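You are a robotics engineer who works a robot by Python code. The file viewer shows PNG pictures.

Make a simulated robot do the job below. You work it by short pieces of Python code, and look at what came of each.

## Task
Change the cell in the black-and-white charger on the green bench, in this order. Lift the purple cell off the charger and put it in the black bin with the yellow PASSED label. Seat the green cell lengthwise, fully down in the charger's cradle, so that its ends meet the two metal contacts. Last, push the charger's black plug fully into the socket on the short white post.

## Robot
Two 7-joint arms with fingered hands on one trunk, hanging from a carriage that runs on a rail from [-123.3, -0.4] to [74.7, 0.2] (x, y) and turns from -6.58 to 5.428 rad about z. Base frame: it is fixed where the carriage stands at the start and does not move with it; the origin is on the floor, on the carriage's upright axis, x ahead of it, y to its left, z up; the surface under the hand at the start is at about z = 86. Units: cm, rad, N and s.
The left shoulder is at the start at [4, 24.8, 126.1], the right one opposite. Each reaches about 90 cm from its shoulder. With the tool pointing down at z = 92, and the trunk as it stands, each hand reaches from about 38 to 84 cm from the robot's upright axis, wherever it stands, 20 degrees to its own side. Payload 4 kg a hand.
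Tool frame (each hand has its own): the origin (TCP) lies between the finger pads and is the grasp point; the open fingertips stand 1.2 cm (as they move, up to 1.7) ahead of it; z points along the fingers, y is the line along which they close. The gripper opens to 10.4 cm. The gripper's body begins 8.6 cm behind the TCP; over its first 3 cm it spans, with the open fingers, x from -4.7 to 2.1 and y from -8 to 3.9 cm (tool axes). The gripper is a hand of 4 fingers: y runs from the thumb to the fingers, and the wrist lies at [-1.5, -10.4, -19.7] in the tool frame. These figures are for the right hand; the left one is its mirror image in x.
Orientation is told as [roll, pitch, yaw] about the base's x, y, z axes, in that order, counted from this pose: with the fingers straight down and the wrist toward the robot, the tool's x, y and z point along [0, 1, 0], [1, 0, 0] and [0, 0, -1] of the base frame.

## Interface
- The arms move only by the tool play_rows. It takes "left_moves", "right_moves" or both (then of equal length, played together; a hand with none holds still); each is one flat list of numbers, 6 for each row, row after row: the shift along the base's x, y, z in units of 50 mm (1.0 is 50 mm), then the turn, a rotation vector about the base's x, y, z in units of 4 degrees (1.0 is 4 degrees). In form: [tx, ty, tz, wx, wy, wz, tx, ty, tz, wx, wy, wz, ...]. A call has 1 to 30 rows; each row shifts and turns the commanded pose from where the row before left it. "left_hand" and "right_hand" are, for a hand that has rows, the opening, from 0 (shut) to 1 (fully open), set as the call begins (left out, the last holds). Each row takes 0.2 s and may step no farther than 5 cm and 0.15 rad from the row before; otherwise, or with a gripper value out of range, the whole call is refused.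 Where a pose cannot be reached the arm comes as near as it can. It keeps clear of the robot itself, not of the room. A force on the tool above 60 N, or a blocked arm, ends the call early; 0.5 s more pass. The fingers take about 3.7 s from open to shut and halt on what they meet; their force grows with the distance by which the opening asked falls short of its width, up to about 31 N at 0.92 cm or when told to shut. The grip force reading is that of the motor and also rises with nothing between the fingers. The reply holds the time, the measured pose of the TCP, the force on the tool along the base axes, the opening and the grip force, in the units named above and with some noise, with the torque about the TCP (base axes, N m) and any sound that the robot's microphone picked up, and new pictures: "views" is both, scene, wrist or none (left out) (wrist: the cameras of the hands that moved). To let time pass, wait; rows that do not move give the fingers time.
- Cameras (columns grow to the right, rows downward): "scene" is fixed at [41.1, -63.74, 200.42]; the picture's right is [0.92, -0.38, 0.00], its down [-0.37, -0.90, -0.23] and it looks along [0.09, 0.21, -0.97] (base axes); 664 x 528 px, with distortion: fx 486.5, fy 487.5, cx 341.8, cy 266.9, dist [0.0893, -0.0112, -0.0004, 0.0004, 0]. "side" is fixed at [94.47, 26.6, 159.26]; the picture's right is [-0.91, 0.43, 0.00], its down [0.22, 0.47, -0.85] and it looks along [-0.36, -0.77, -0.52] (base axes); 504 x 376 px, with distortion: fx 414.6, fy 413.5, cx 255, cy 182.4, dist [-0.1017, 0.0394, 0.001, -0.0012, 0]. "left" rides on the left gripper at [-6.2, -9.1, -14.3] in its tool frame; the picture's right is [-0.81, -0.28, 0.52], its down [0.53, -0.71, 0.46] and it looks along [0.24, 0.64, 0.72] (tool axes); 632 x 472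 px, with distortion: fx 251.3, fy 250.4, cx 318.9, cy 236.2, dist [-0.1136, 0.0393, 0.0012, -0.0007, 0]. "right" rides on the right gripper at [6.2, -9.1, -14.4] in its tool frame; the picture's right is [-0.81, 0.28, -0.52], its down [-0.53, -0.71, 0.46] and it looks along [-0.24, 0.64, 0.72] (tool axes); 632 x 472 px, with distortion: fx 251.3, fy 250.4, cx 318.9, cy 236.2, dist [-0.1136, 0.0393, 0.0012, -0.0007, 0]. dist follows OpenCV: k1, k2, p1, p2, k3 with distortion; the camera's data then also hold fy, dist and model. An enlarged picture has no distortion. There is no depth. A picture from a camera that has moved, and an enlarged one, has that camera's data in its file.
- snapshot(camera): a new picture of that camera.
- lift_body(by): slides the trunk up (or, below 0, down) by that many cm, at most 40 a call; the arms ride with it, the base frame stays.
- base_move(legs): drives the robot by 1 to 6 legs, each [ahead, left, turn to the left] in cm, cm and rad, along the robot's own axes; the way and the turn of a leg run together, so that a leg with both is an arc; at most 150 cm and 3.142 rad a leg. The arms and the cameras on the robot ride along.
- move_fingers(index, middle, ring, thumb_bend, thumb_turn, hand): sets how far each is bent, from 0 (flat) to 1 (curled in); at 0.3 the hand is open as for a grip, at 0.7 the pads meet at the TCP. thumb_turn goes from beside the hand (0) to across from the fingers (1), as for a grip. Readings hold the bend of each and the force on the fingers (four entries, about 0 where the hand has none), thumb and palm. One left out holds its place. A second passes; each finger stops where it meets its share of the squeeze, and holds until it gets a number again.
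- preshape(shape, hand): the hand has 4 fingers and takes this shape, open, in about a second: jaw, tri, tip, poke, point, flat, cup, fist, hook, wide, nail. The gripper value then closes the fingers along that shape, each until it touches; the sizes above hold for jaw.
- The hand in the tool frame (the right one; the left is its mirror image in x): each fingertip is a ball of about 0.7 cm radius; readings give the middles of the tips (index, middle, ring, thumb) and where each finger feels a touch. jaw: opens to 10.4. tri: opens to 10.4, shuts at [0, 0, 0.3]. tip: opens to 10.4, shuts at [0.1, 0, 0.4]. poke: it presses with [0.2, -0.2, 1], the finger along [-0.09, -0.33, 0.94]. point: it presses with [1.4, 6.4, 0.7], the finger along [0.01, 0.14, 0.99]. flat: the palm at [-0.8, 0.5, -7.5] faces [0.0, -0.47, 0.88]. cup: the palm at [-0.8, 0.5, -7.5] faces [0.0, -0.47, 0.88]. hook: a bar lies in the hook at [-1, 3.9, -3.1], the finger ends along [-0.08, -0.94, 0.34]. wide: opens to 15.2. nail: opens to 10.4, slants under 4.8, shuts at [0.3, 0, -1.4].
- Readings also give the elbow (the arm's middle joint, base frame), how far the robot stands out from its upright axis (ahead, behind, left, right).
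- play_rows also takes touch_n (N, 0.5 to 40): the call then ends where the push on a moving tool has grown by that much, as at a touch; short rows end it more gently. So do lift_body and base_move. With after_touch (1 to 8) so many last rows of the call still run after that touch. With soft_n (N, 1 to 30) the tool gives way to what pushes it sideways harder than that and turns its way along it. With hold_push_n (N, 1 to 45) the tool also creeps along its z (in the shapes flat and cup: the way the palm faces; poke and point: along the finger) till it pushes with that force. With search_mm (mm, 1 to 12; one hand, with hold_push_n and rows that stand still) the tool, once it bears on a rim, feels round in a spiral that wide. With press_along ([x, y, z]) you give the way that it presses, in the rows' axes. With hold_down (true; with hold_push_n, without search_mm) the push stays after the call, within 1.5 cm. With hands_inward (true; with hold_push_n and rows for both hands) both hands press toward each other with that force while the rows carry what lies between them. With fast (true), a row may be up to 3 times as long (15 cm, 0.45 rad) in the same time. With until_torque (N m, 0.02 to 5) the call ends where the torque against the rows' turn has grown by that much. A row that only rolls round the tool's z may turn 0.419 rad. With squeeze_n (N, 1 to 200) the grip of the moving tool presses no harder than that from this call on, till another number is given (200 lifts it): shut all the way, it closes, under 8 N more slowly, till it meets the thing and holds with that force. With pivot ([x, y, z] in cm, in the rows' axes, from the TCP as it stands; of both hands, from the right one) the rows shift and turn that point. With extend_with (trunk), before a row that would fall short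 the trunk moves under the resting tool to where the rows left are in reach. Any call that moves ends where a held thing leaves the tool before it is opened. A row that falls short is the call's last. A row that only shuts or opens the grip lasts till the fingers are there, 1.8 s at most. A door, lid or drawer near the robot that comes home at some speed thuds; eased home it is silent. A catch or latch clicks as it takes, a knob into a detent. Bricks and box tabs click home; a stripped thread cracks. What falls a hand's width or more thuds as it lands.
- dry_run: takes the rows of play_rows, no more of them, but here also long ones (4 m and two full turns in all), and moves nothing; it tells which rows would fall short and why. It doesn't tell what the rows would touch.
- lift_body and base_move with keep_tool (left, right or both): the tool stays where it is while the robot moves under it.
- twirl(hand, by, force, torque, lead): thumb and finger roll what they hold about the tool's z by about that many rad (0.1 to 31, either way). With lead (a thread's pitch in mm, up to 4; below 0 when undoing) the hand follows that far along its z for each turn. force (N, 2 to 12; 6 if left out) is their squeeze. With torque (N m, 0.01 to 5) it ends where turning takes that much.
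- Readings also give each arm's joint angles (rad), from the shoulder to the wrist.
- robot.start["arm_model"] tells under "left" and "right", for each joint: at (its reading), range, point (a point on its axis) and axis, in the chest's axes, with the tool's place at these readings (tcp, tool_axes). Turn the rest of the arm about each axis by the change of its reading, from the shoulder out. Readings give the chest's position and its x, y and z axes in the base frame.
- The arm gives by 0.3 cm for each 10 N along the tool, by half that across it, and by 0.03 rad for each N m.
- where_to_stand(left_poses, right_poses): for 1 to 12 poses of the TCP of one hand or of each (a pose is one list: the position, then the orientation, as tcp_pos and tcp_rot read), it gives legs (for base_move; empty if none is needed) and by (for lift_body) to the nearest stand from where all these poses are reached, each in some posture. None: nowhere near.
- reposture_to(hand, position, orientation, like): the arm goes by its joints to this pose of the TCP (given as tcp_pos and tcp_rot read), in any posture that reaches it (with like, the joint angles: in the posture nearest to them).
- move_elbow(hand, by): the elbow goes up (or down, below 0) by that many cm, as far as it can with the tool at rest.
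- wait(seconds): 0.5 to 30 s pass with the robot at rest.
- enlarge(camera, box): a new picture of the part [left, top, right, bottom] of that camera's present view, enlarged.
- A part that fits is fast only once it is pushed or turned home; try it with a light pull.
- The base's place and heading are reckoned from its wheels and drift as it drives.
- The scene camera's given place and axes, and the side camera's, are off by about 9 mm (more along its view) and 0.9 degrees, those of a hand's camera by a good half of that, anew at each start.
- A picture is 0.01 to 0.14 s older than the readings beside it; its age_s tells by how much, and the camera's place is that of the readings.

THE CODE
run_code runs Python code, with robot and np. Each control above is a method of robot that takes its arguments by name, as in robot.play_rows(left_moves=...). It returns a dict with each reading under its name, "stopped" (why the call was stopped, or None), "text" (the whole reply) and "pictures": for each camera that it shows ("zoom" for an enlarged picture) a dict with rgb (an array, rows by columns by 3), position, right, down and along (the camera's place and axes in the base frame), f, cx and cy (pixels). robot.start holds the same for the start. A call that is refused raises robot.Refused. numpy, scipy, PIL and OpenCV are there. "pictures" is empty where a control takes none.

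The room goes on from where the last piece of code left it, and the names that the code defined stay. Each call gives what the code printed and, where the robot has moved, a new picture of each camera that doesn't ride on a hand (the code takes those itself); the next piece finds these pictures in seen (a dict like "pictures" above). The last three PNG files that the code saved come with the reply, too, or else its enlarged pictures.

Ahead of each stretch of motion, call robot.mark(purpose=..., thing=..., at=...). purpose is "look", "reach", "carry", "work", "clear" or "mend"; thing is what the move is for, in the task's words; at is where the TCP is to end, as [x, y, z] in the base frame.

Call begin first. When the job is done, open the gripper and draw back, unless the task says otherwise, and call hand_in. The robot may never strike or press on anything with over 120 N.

Request:
begin()

```text
The code runs in /workdir/runs/start0.
clock: 0.0
left_tcp_pos: [45.19, -8.12, 124.85]
left_tcp_rot: [-0.001, 0.0, 0.0]
left_contact_force: [-0.8, -0.9, 0.3]
left_torque: [-0.04, 0.04, -0.02]
left_grip_width: 10.36
left_grip_force: 0.0
left_shape: jaw
left_bend: [0.3, 0.3, 0.3, 0.3, 0.97]
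left_finger forces: [0.1, 0.0, 0.1, 0.0, 0.0, 0.0]
left_fingertips: [[-0.55, 5.83, 0.31], [1.08, 5.95, 0.44], [2.75, 5.98, 0.01], [0.02, -5.92, 0.21]]
left_joint angles: [1.618, 0.087, -1.11, 1.765, 1.0, -2.011, 1.401]
left_elbow: [36.57, 24.93, 129.03]
right_tcp_pos: [41.4, -48.48, 122.36]
right_tcp_rot: [0.0, 0.0, 0.001]
right_contact_force: [0.8, 0.0, -0.1]
right_torque: [0.01, 0.01, -0.02]
right_grip_width: 10.38
right_grip_force: 0.0
right_shape: jaw
right_bend: [0.3, 0.3, 0.3, 0.3, 0.97]
right_finger forces: [0.1, 0.1, 0.0, 0.0, 0.0, 0.0]
right_fingertips: [[0.55, 5.81, 0.26], [-1.05, 5.94, 0.4], [-2.86, 5.88, -0.09], [-0.03, -5.93, 0.2]]
right_joint angles: [0.723, 2.107, -0.525, 2.063, -1.23, 0.976, -2.922]
right_elbow: [-3.92, -53.35, 139.36]
trunk travel left (down, up): [-38.3, 38.0]
robot x, y, heading: [0.29, -0.13, -0.0]
stands out: [52.8, 10.1, 32.0, 60.8]
chest position: [-0.04, -0.01, 126.11]
chest axes: [[1.0, 0.0, 0.0], [0.0, 1.0, 0.0], [0.0, 0.0, 1.0]]
at 0 s; pictures: scene, side
```

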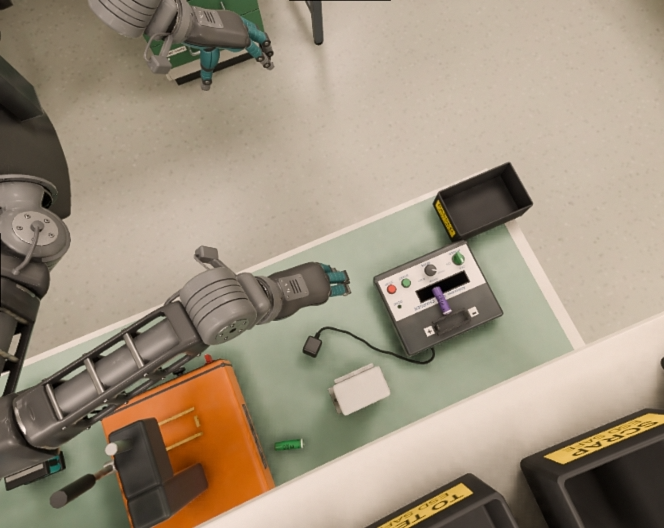

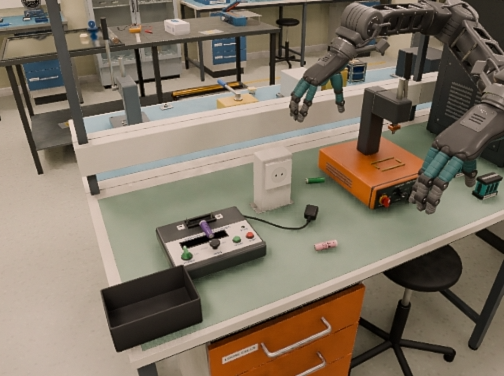

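```python
from PIL import Image
import cv2
print(robot.start.keys())
print(robot.start['arm_model'])
def save(p,name,s=1):
    im=Image.fromarray(p['rgb'])
    if s!=1: im=im.resize((int(im.width*s),int(im.height*s)),Image.LANCZOS)
    im.save(name)
Z={}
Z['s_ch']=robot.enlarge(camera='scene',box=[365,235,515,365])['pictures']['zoom']
Z['d_ch']=robot.enlarge(camera='side',box=[150,195,275,285])['pictures']['zoom']
Z['d_post']=robot.enlarge(camera='side',box=[235,135,345,235])['pictures']['zoom']
for k in Z: save(Z[k],k+'.png'); print({a:b for a,b in Z[k].items() if a!='rgb'},Z[k]['rgb'].shape)
```

```text
dict_keys(['stopped', 'text', 'clock', 'left_tcp_pos', 'left_tcp_rot', 'left_contact_force', 'left_torque', 'left_grip_width', 'left_grip_force', 'left_shape', 'left_bend', 'left_finger forces', 'left_fingertips', 'left_joint angles', 'left_elbow', 'right_tcp_pos', 'right_tcp_rot', 'right_contact_force', 'right_torque', 'right_grip_width', 'right_grip_force', 'right_shape', 'right_bend', 'right_finger forces', 'right_fingertips', 'right_joint angles', 'right_elbow', 'trunk travel left (down, up)', 'robot x, y, heading', 'stands out', 'chest position', 'chest axes', 'pictures', 'arm_model'])
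{'left': {'at': [1.61722, 0.08744, -1.10951, 1.76366, 0.99972, -2.0101, 1.40237], 'range': [[-1.15192, 2.96706], [-0.40143, 2.56563], [-2.56563, 2.56563], [0.03491, 2.51327], [-2.86234, 2.86234], [-2.00713, 2.00713], [-3.00197, 3.00197]], 'point': [[4.0, 17.65, 0.0], [4.0, 24.83, 0.0], [13.69, 25.68, 0.45], [36.47, 24.91, 2.88], [37.99, 14.62, 8.13], [34.78, -6.71, 18.44], [38.09, -6.71, 14.04]], 'axis': [[0.0, -1.0, 0.0], [-0.0464, 0.0, 0.9989], [-0.9951, -0.0873, -0.0463], [0.0804, -0.4434, -0.8927], [0.1344, 0.8923, -0.431], [-0.7875, -0.1678, -0.593], [-0.6015, -0.0001, 0.7988]], 'slides': [False, False, False, False, False, False, False], 'tcp': [45.22, -8.21, -1.29], 'tool_axes': [[-0.0002, 1.0, 0.0], [1.0, 0.0002, -0.0003], [-0.0003, 0.0, -1.0]]}, 'right': {'at': [0.72239, 2.10574, -0.52482, 2.06263, -1.23046, 0.97599, -2.92116], 'range': [[-1.15192, 2.96706], [-0.40143, 2.56563], [-2.56563, 2.56563], [0.03491, 2.51327], [-2.86234, 2.86234], [-2.00713, 2.00713], [-3.00197, 3.00197]], 'point': [[4.0, -17.65, 0.0], [4.0, -24.83, 0.0], [0.72, -33.2, 3.73], [-4.07, -53.53, 13.18], [7.43, -54.19, 15.01], [30.92, -49.86, 15.94], [34.23, -49.86, 11.55]], 'axis': [[0.0, -1.0, 0.0], [-0.7502, 0.0, -0.6612], [-0.3371, -0.8603, 0.3825], [-0.1165, 0.4413, 0.8898], [0.9827, 0.1811, 0.0388], [-0.1746, 0.9758, -0.1316], [0.6018, 0.0, -0.7986]], 'slides': [False, False, False, False, False, False, False], 'tcp': [41.36, -48.36, -3.78], 'tool_axes': [[0.0, 1.0, 0.0], [1.0, 0.0, 0.0], [0.0, 0.0, -1.0]]}}
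{'position': array([ 41.1 , -63.74, 200.42]), 'right': array([ 0.9248, -0.3805,  0.    ]), 'down': array([-0.3706, -0.9009, -0.226 ]), 'along': array([ 0.086 ,  0.209 , -0.9741]), 'f': 1968.4, 'cx': -61.2, 'cy': 128.6, 'age_s': 0.109} (524, 664, 3)
{'position': array([ 94.47,  26.6 , 159.26]), 'right': array([-0.905 ,  0.4254,  0.    ]), 'down': array([ 0.2223,  0.4729, -0.8526]), 'along': array([-0.3628, -0.7716, -0.5225]), 'f': 1654.3, 'cx': 423.4, 'cy': -44.5, 'age_s': 0.103} (376, 504, 3)
{'position': array([ 94.47,  26.6 , 159.26]), 'right': array([-0.905 ,  0.4254,  0.    ]), 'down': array([ 0.2223,  0.4729, -0.8526]), 'along': array([-0.3628, -0.7716, -0.5225]), 'f': 1546.8, 'cx': 120.1, 'cy': 178.5, 'age_s': 0.103} (376, 504, 3)
at 0 s; pictures: s_ch.png, d_ch.png, d_post.png
```

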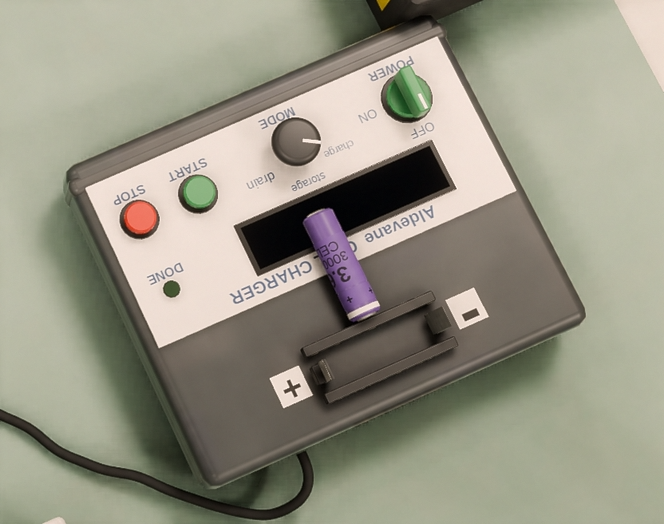

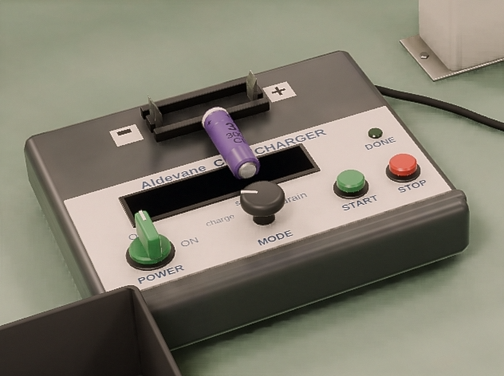

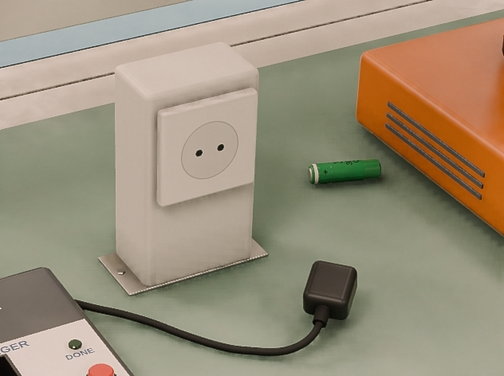

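```python
Z['s_plug']=robot.enlarge(camera='scene',box=[285,310,395,420])['pictures']['zoom']
Z['s_green']=robot.enlarge(camera='scene',box=[245,405,335,477])['pictures']['zoom']
Z['d_plug']=robot.enlarge(camera='side',box=[280,165,350,235])['pictures']['zoom']
for k in ['s_plug','s_green','d_plug']: save(Z[k],k+'.png'); print({a:b for a,b in Z[k].items() if a!='rgb'},Z[k]['rgb'].shape)
```

```text
{'position': array([ 41.1 , -63.74, 200.42]), 'right': array([ 0.9248, -0.3805,  0.    ]), 'down': array([-0.3706, -0.9009, -0.226 ]), 'along': array([ 0.086 ,  0.209 , -0.9741]), 'f': 2345.7, 'cx': 340.5, 'cy': -207.3, 'age_s': 0.109} (524, 664, 3)
{'position': array([ 41.1 , -63.74, 200.42]), 'right': array([ 0.9248, -0.3805,  0.    ]), 'down': array([-0.3706, -0.9009, -0.226 ]), 'along': array([ 0.086 ,  0.209 , -0.9741]), 'f': 3624.9, 'cx': 714.0, 'cy': -1015.9, 'age_s': 0.109} (524, 664, 3)
{'position': array([ 94.47,  26.6 , 159.26]), 'right': array([-0.905 ,  0.4254,  0.    ]), 'down': array([ 0.2223,  0.4729, -0.8526]), 'along': array([-0.3628, -0.7716, -0.5225]), 'f': 2208.3, 'cx': -69.6, 'cy': 93.4, 'age_s': 0.103} (376, 504, 3)
at 0 s; pictures: s_plug.png, s_green.png, d_plug.png
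```

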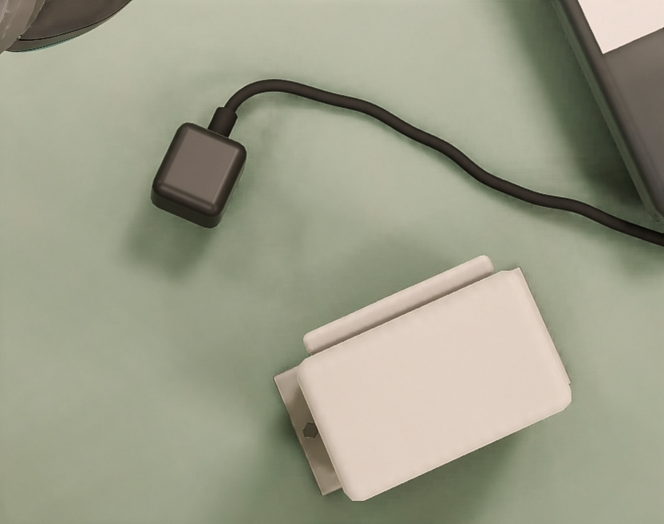

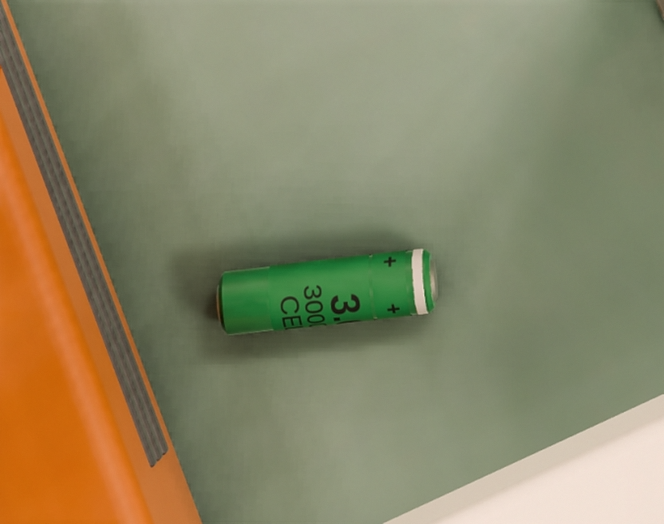

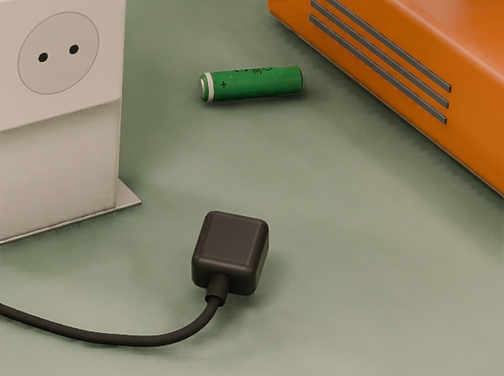

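```python
def ray(p,u,v):
    if 'dist' in p and p.get('dist') is not None:
        K=np.array([[p['f'],0,p['cx']],[0,p.get('fy',p['f']),p['cy']],[0,0,1]])
        x,y=cv2.undistortPoints(np.array([[[u,v]]],float),K,np.array(p['dist'],float))[0,0]
    else:
        x=(u-p['cx'])/p['f']; y=(v-p['cy'])/p['f']
    d=np.array(p['right'])*x+np.array(p['down'])*y+np.array(p['along'])
    return np.array(p['position'],float),d/np.linalg.norm(d)
def onz(p,u,v,z):
    o,d=ray(p,u,v); return o+d*(z-o[2])/d[2]
def tri(*obs):
    A=np.zeros((3,3));b=np.zeros(3);R=[]
    for p,u,v in obs:
        o,d=ray(p,u,v);M=np.eye(3)-np.outer(d,d);A+=M;b+=M@o;R.append((o,M))
    x=np.linalg.solve(A,b)
    return x.round(2),[round(float(np.linalg.norm(M@(x-o))),2) for o,M in R]
def proj(p,X):
    d=np.array(X,float)-p['position']
    x=d@p['right']/(d@p['along']);y=d@p['down']/(d@p['along'])
    if p.get('dist') is not None:
        k1,k2,p1,p2,k3=p['dist'];r2=x*x+y*y;s=1+k1*r2+k2*r2*r2+k3*r2**3
        x,y=x*s+2*p1*x*y+p2*(r2+2*x*x),y*s+p1*(r2+2*y*y)+2*p2*x*y
    return np.array([p['cx']+p['f']*x,p['cy']+p.get('fy',p['f'])*y])
np.set_printoptions(precision=3,suppress=True,linewidth=150)
a,b=Z['s_ch'],Z['d_ch']
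for n,(s,d) in dict(stop=((139,217),(403,163)),start=((198,191),(351,180)),done=((171,289),(375,132)),plus=((291,387),(280,91)),minus=((471,314),(124,132)),mode=((296,141),(262,195)),purpplus=((364,313),(213,116)),purpminus=((319,213),(247,170)),cplus=((321,371),(253,73)),cminus=((440,319),(152,99))).items():
    print(n,tri((a,*s),(b,*d)))
print('green+',tri((Z['s_green'],436,281),(Z['d_plug'],203,87)))
print('green-',tri((Z['s_green'],219,303),(Z['d_plug'],302,79)))
print('plug top',tri((Z['s_plug'],201,164),(Z['d_plug'],231,240)))
print('plug relief end',tri((Z['s_plug'],228,110),(Z['d_plug'],215,298)))
Z['s_plug2']=robot.enlarge(camera='scene',box=[292,325,336,365])['pictures']['zoom']
Z['d_plug2']=robot.enlarge(camera='side',box=[292,196,330,232])['pictures']['zoom']
Z['s_bin']=robot.enlarge(camera='scene',box=[420,150,545,255])['pictures']['zoom']
for k in ['s_plug2','d_plug2','s_bin']: save(Z[k],k+'.png')
```

```text
stop (array([ 59.52, -49.68,  92.11]), [0.49, 0.49])
start (array([ 63.2 , -49.57,  92.05]), [0.5, 0.5])
done (array([ 59.6 , -54.01,  91.61]), [0.48, 0.48])
plus (array([ 63.56, -61.47,  91.27]), [0.44, 0.44])
minus (array([ 74.62, -61.6 ,  91.19]), [0.49, 0.49])
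mode (array([ 69.24, -49.21,  93.21]), [0.54, 0.54])
purpplus (array([ 68.95, -59.37,  92.23]), [0.59, 0.59])
purpminus (array([ 68.91, -53.26,  92.11]), [0.45, 0.45])
cplus (array([ 65.22, -61.43,  93.28]), [0.65, 0.65])
cminus (array([ 72.41, -61.31,  93.4 ]), [0.65, 0.65])
green+ (array([ 28.67, -72.85,  87.42]), [0.18, 0.18])
green- (array([ 22.54, -70.99,  87.45]), [0.19, 0.19])
plug top (array([ 38.33, -54.2 ,  90.57]), [0.28, 0.28])
plug relief end (array([ 40.4 , -52.18,  88.73]), [0.29, 0.29])
at 0 s; pictures: s_plug2.png, d_plug2.png, s_bin.png
```

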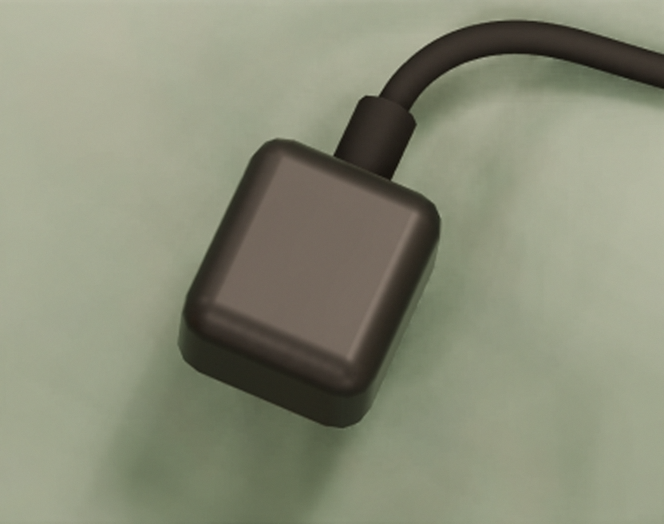

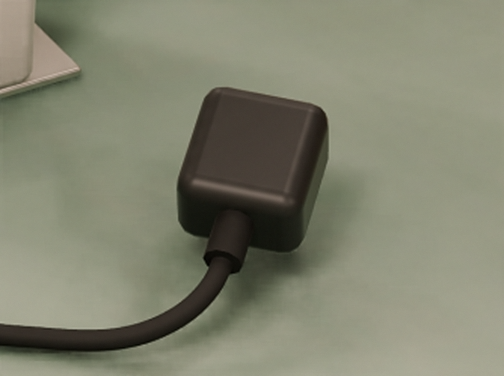

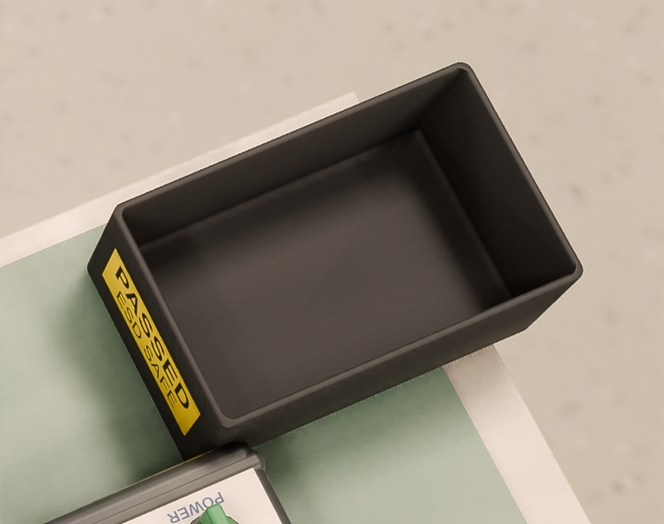

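```python
S0=robot.snapshot(camera='scene')['pictures']['scene'];D0=robot.snapshot(camera='side')['pictures']['side']
L0=robot.snapshot(camera='left')['pictures']['left'];R0=robot.snapshot(camera='right')['pictures']['right']
for p in (S0,D0,L0,R0): print({a:b for a,b in p.items() if a!='rgb'})
save(L0,'L0.png',2);save(R0,'R0.png',2);save(D0,'D0.png',2.5)
for z in (135,145,155): print(onz(S0,215,527,z),onz(S0,663,310,z))
for uv in [(0,367),(300,245),(435,192),(510,222),(583,345)]: print(uv,onz(S0,*uv,86))
```

```text
{'position': array([ 41.1 , -63.74, 200.42]), 'right': array([ 0.925, -0.381,  0.   ]), 'down': array([-0.371, -0.901, -0.226]), 'along': array([ 0.086,  0.209, -0.974]), 'f': 486.5, 'cx': 341.8, 'cy': 266.9, 'fy': 487.5, 'dist': array([ 0.089, -0.011, -0.   ,  0.   ,  0.   ]), 'model': 'radial', 'age_s': 0.109}
{'position': array([ 94.47,  26.6 , 159.26]), 'right': array([-0.905,  0.425,  0.   ]), 'down': array([ 0.222,  0.473, -0.853]), 'along': array([-0.363, -0.772, -0.522]), 'f': 414.6, 'cx': 255.0, 'cy': 182.4, 'fy': 413.5, 'dist': array([-0.102,  0.039,  0.001, -0.001,  0.   ]), 'model': 'radial', 'age_s': 0.103}
{'position': array([ 36.  , -14.5 , 139.06]), 'right': array([-0.275, -0.81 , -0.518]), 'down': array([-0.713,  0.533, -0.456]), 'along': array([ 0.645,  0.244, -0.724]), 'f': 251.3, 'cx': 318.9, 'cy': 236.2, 'fy': 250.4, 'dist': array([-0.114,  0.039,  0.001, -0.001,  0.   ]), 'model': 'radial', 'age_s': 0.108}
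{'position': array([ 32.13, -42.11, 136.67]), 'right': array([ 0.274, -0.81 ,  0.518]), 'down': array([-0.713, -0.532, -0.456]), 'along': array([ 0.645, -0.244, -0.724]), 'f': 251.3, 'cx': 318.9, 'cy': 236.2, 'fy': 250.4, 'dist': array([-0.114,  0.039,  0.001, -0.001,  0.   ]), 'model': 'radial', 'age_s': 0.105}
[ 20.66  -73.461 135.   ] [ 83.497 -71.024 135.   ]
[ 23.785 -71.975 145.   ] [ 77.016 -69.911 145.   ]
[ 26.909 -70.489 155.   ] [ 70.535 -68.797 155.   ]
(0, 367) [-27.599 -31.391  86.   ]
(300, 245) [ 43.858 -30.255  86.   ]
(435, 192) [ 79.921 -30.355  86.   ]
(510, 222) [ 93.399 -44.428  86.   ]
(583, 345) [ 95.067 -76.96   86.   ]
at 0 s; pictures: L0.png, R0.png, D0.png
```

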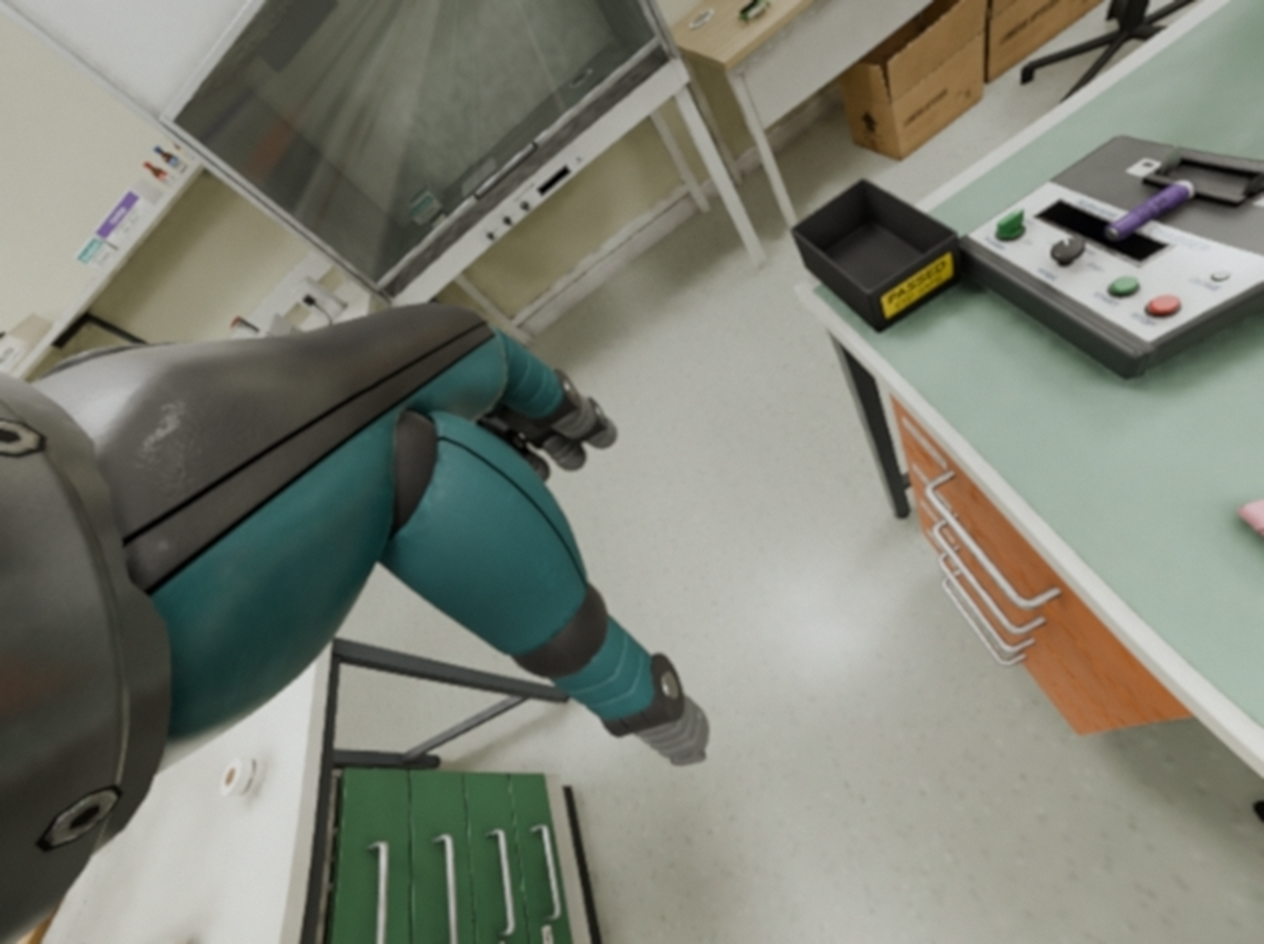

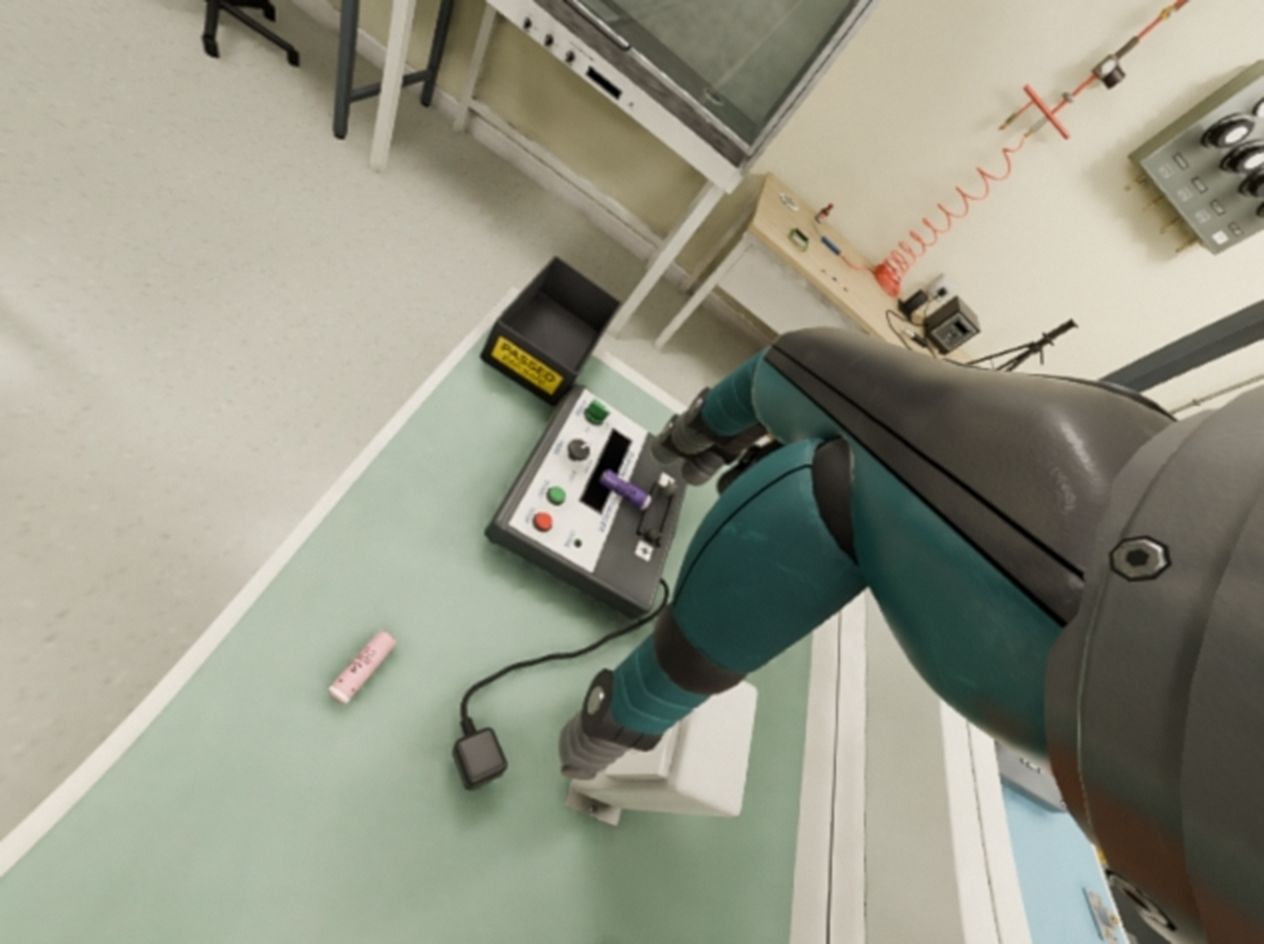

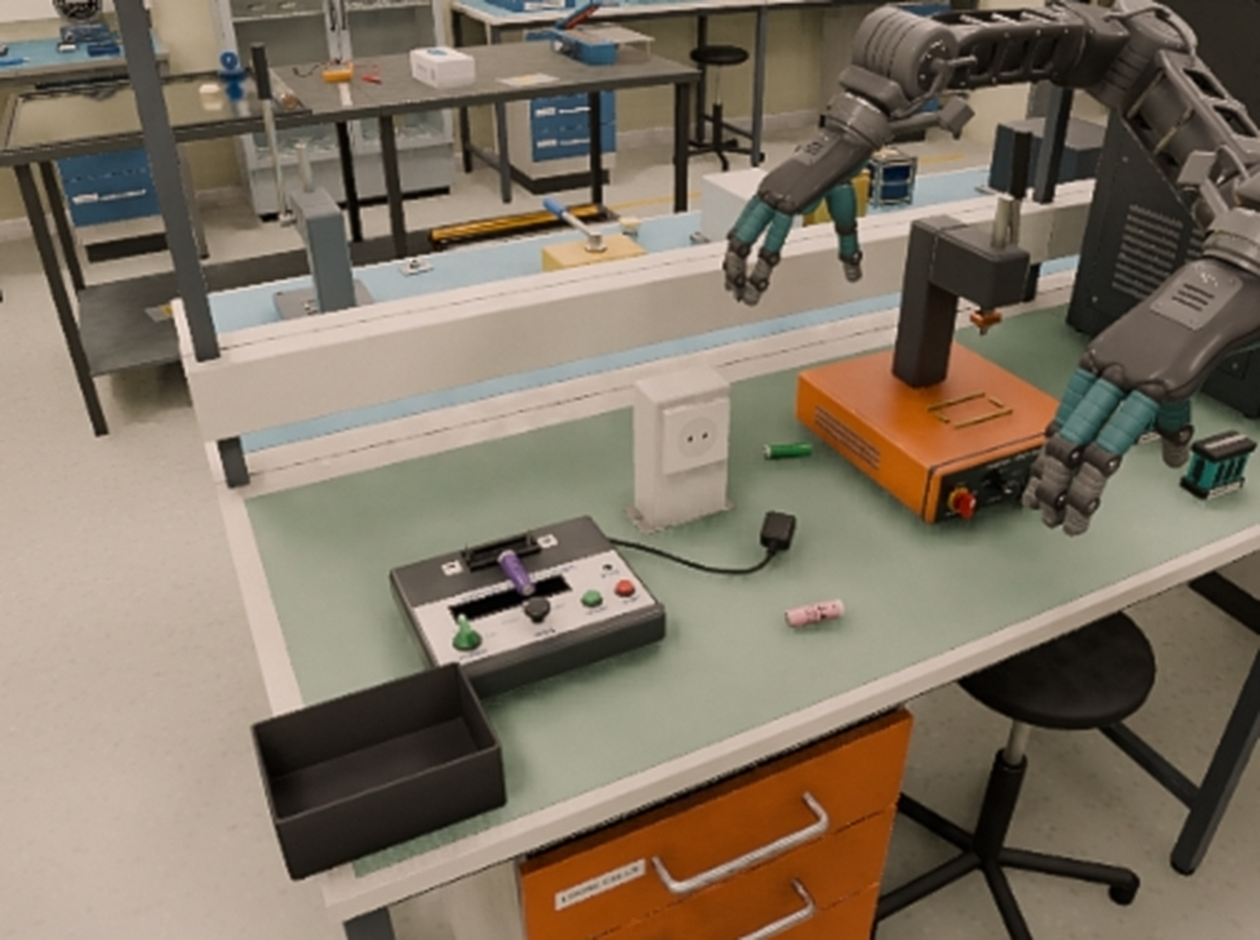

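```python
Z['r_ch']=robot.enlarge(camera='right',box=[225,185,365,315])['pictures']['zoom']
Z['l_ch']=robot.enlarge(camera='left',box=[475,60,632,195])['pictures']['zoom']
Z['r_plug']=robot.enlarge(camera='right',box=[150,300,290,420])['pictures']['zoom']
for k in ['r_ch','l_ch','r_plug']: save(Z[k],k+'.png',2)
```

```text
at 0 s; pictures: r_ch.png, l_ch.png, r_plug.png
```

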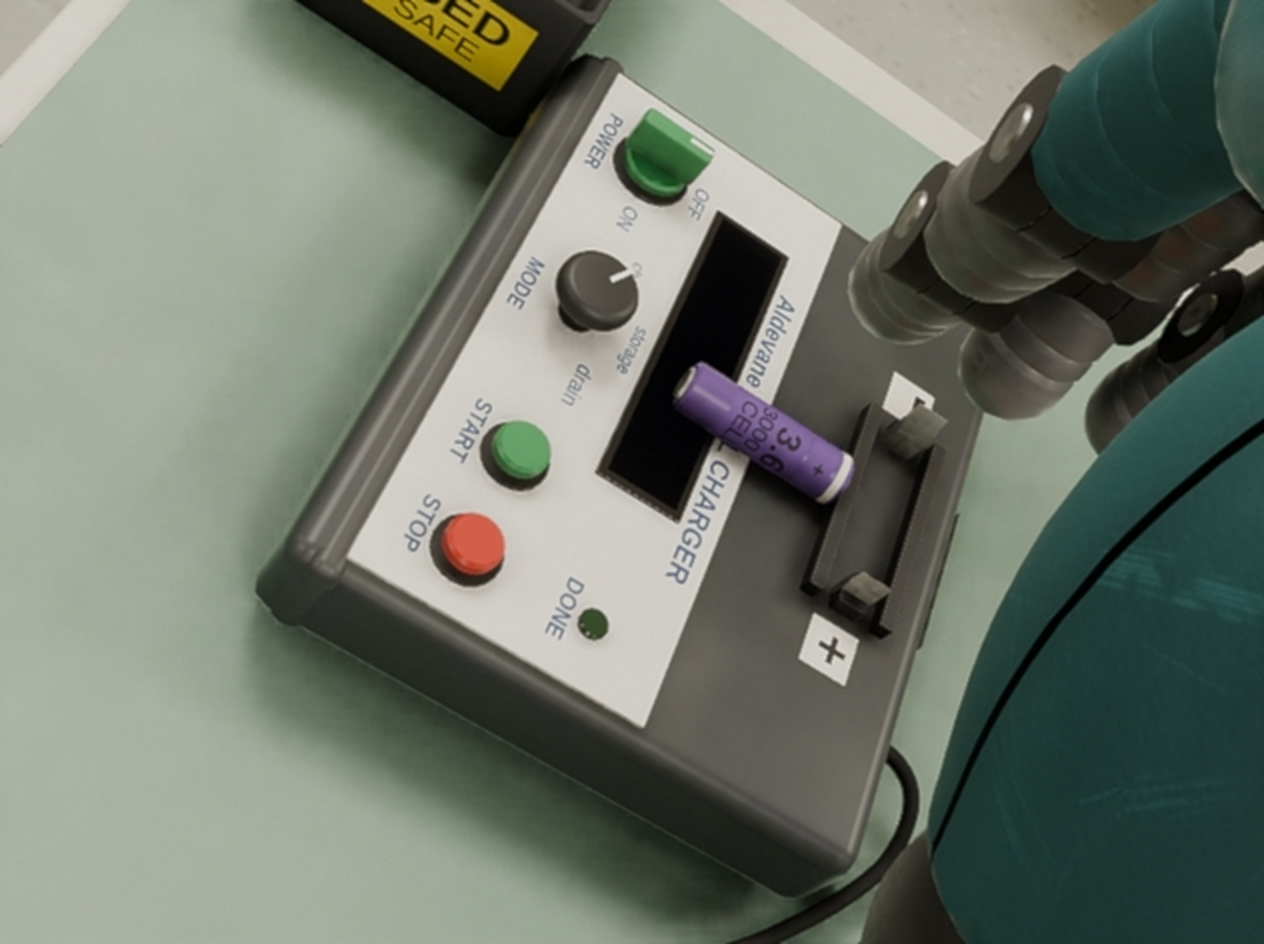

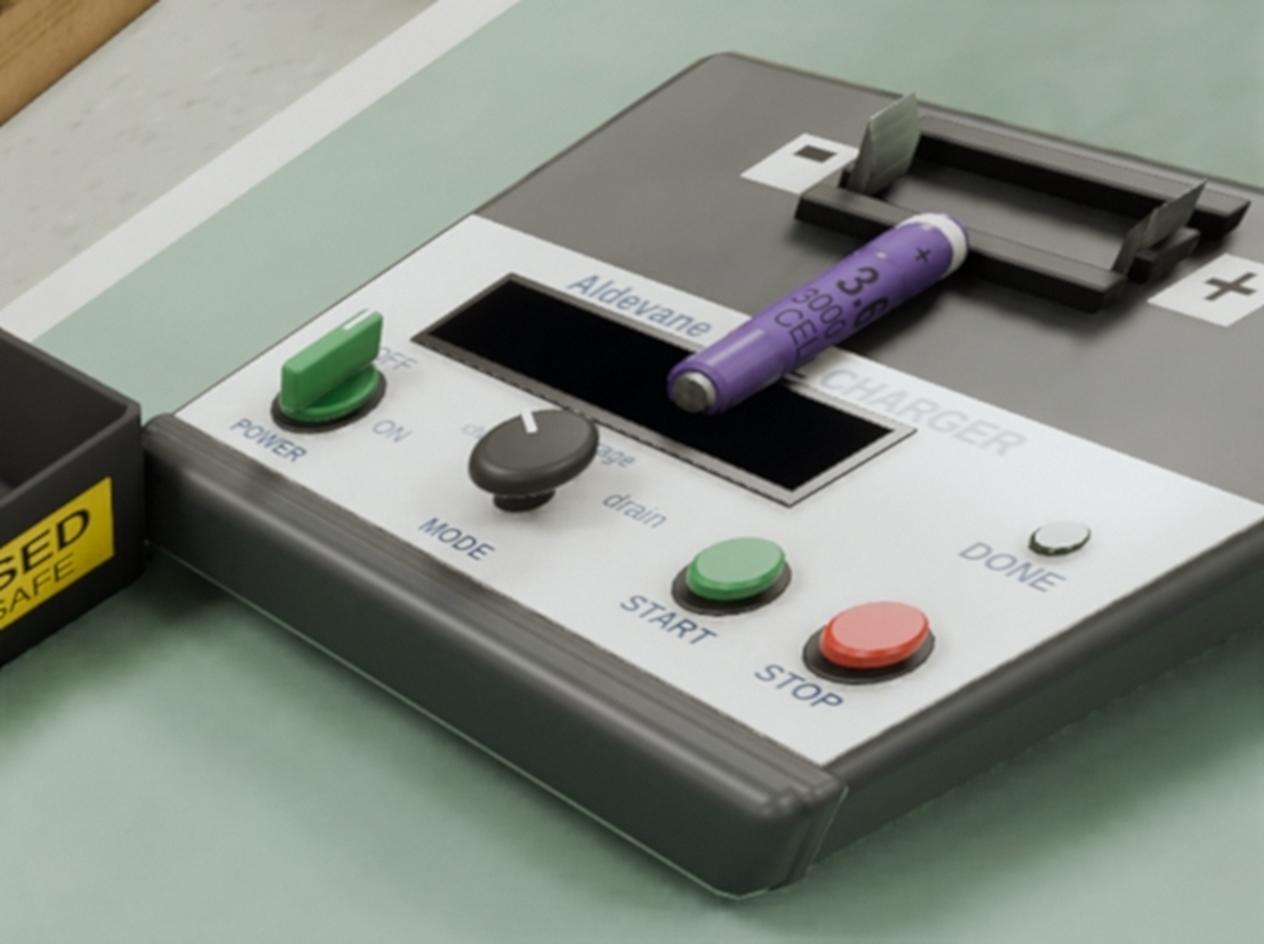

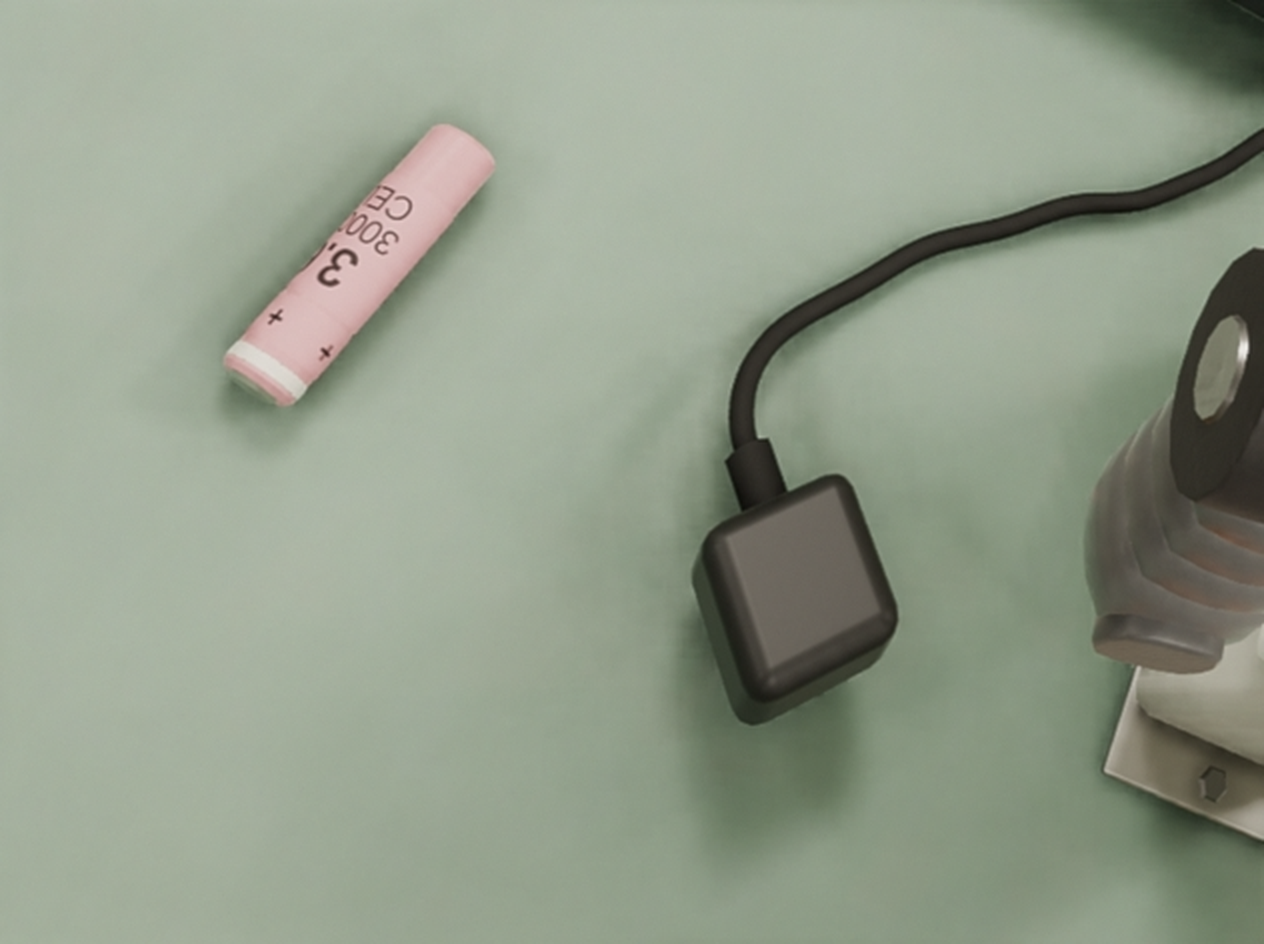

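```python
Z['d_bin']=robot.enlarge(camera='side',box=[90,255,220,365])['pictures']['zoom']
Z['r_bin']=robot.enlarge(camera='right',box=[230,120,325,210])['pictures']['zoom']
Z['l_bin']=robot.enlarge(camera='left',box=[385,80,495,175])['pictures']['zoom']
for k in ['d_bin','r_bin','l_bin']: save(Z[k],k+'.png',2)
```

```text
at 0 s; pictures: d_bin.png, r_bin.png, l_bin.png
```

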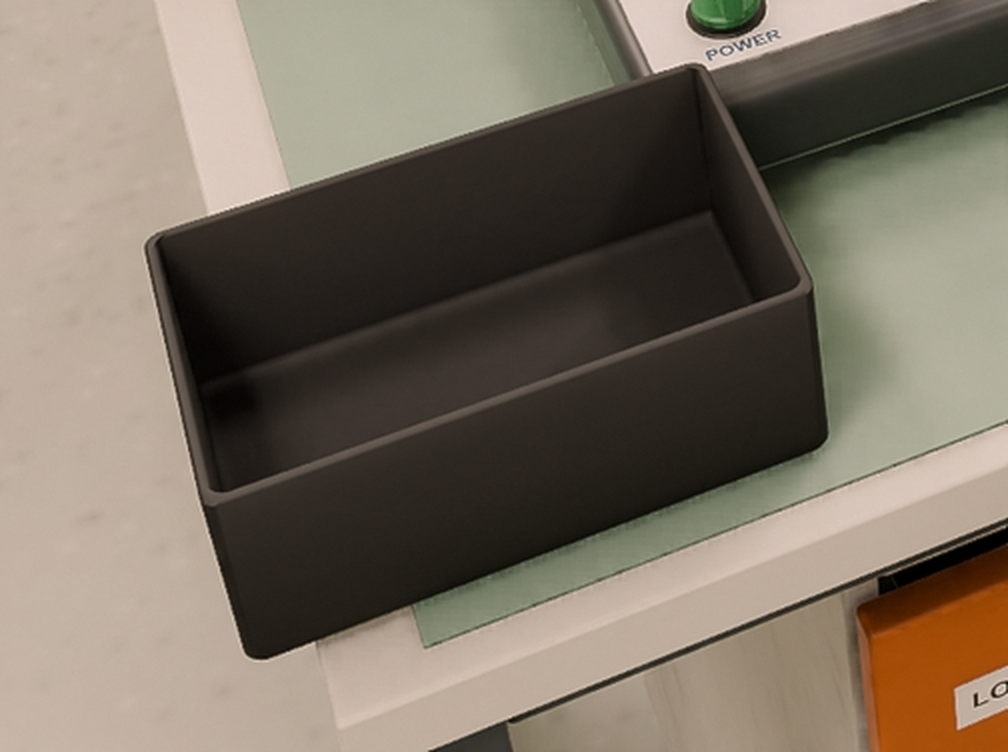

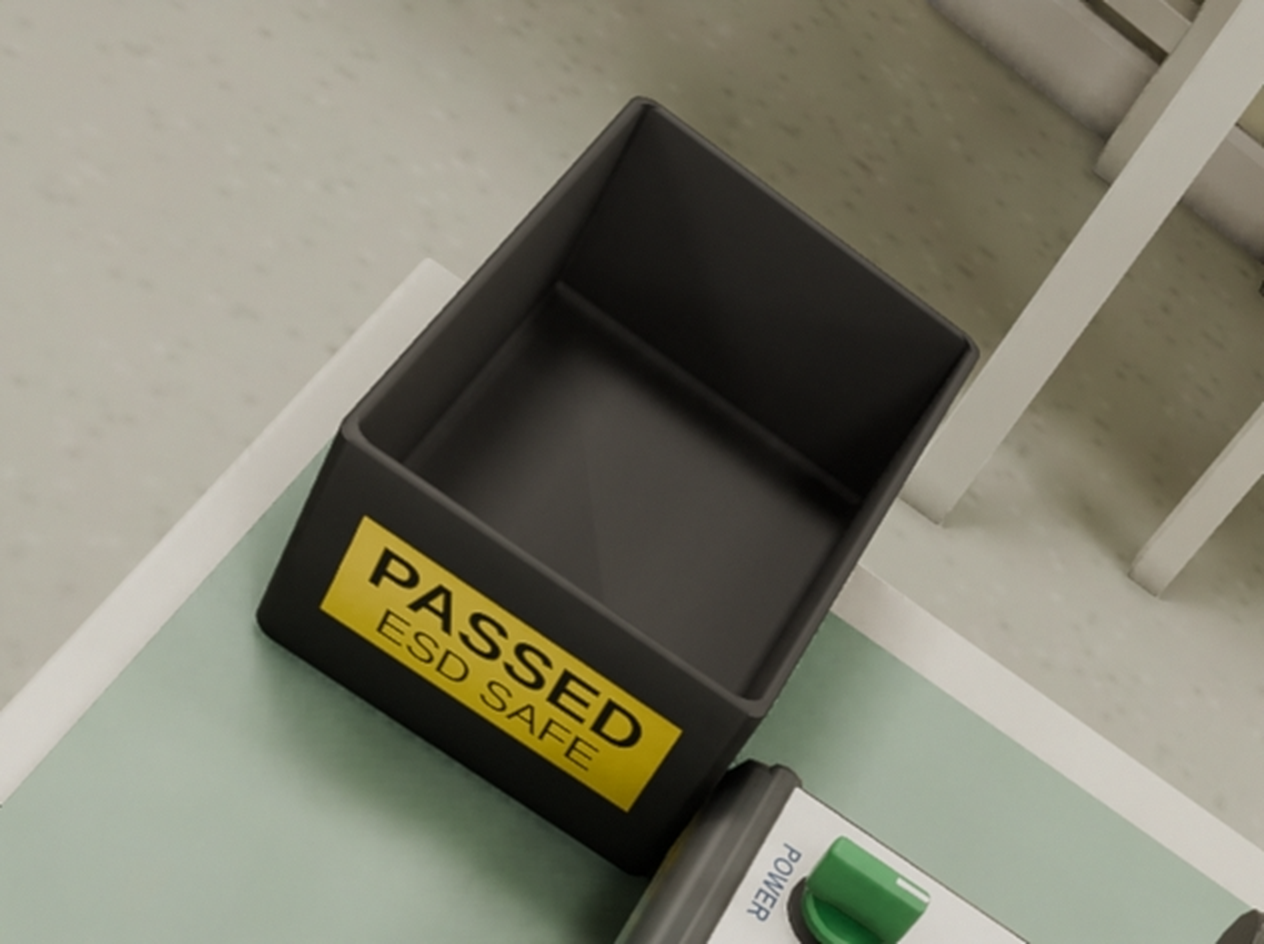

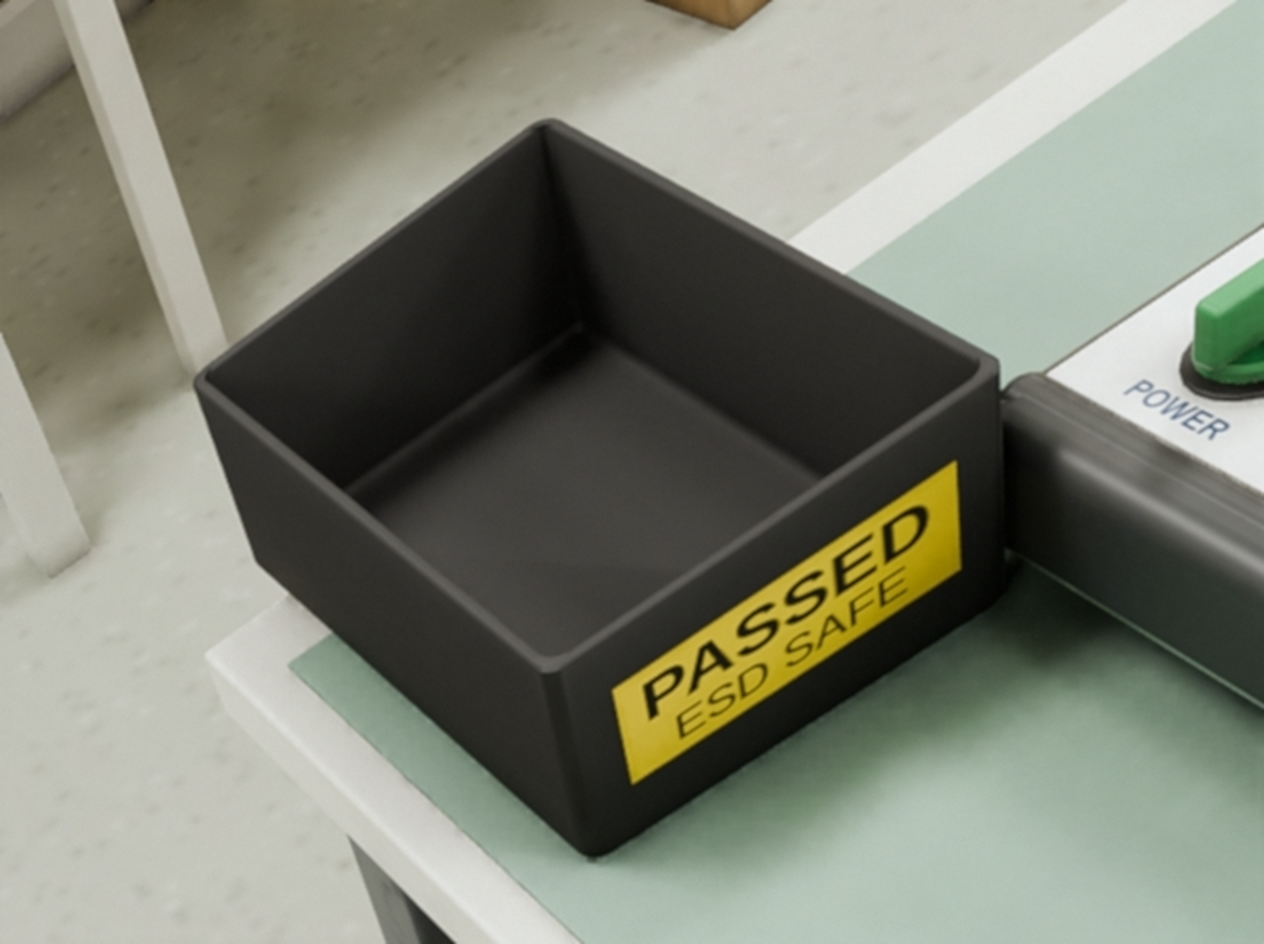

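```python
for k in ['s_ch','d_ch','d_post']: save(Z[k],k+'2.png',2)
```

```text
at 0 s; pictures: s_ch2.png, d_ch2.png, d_post2.png
```

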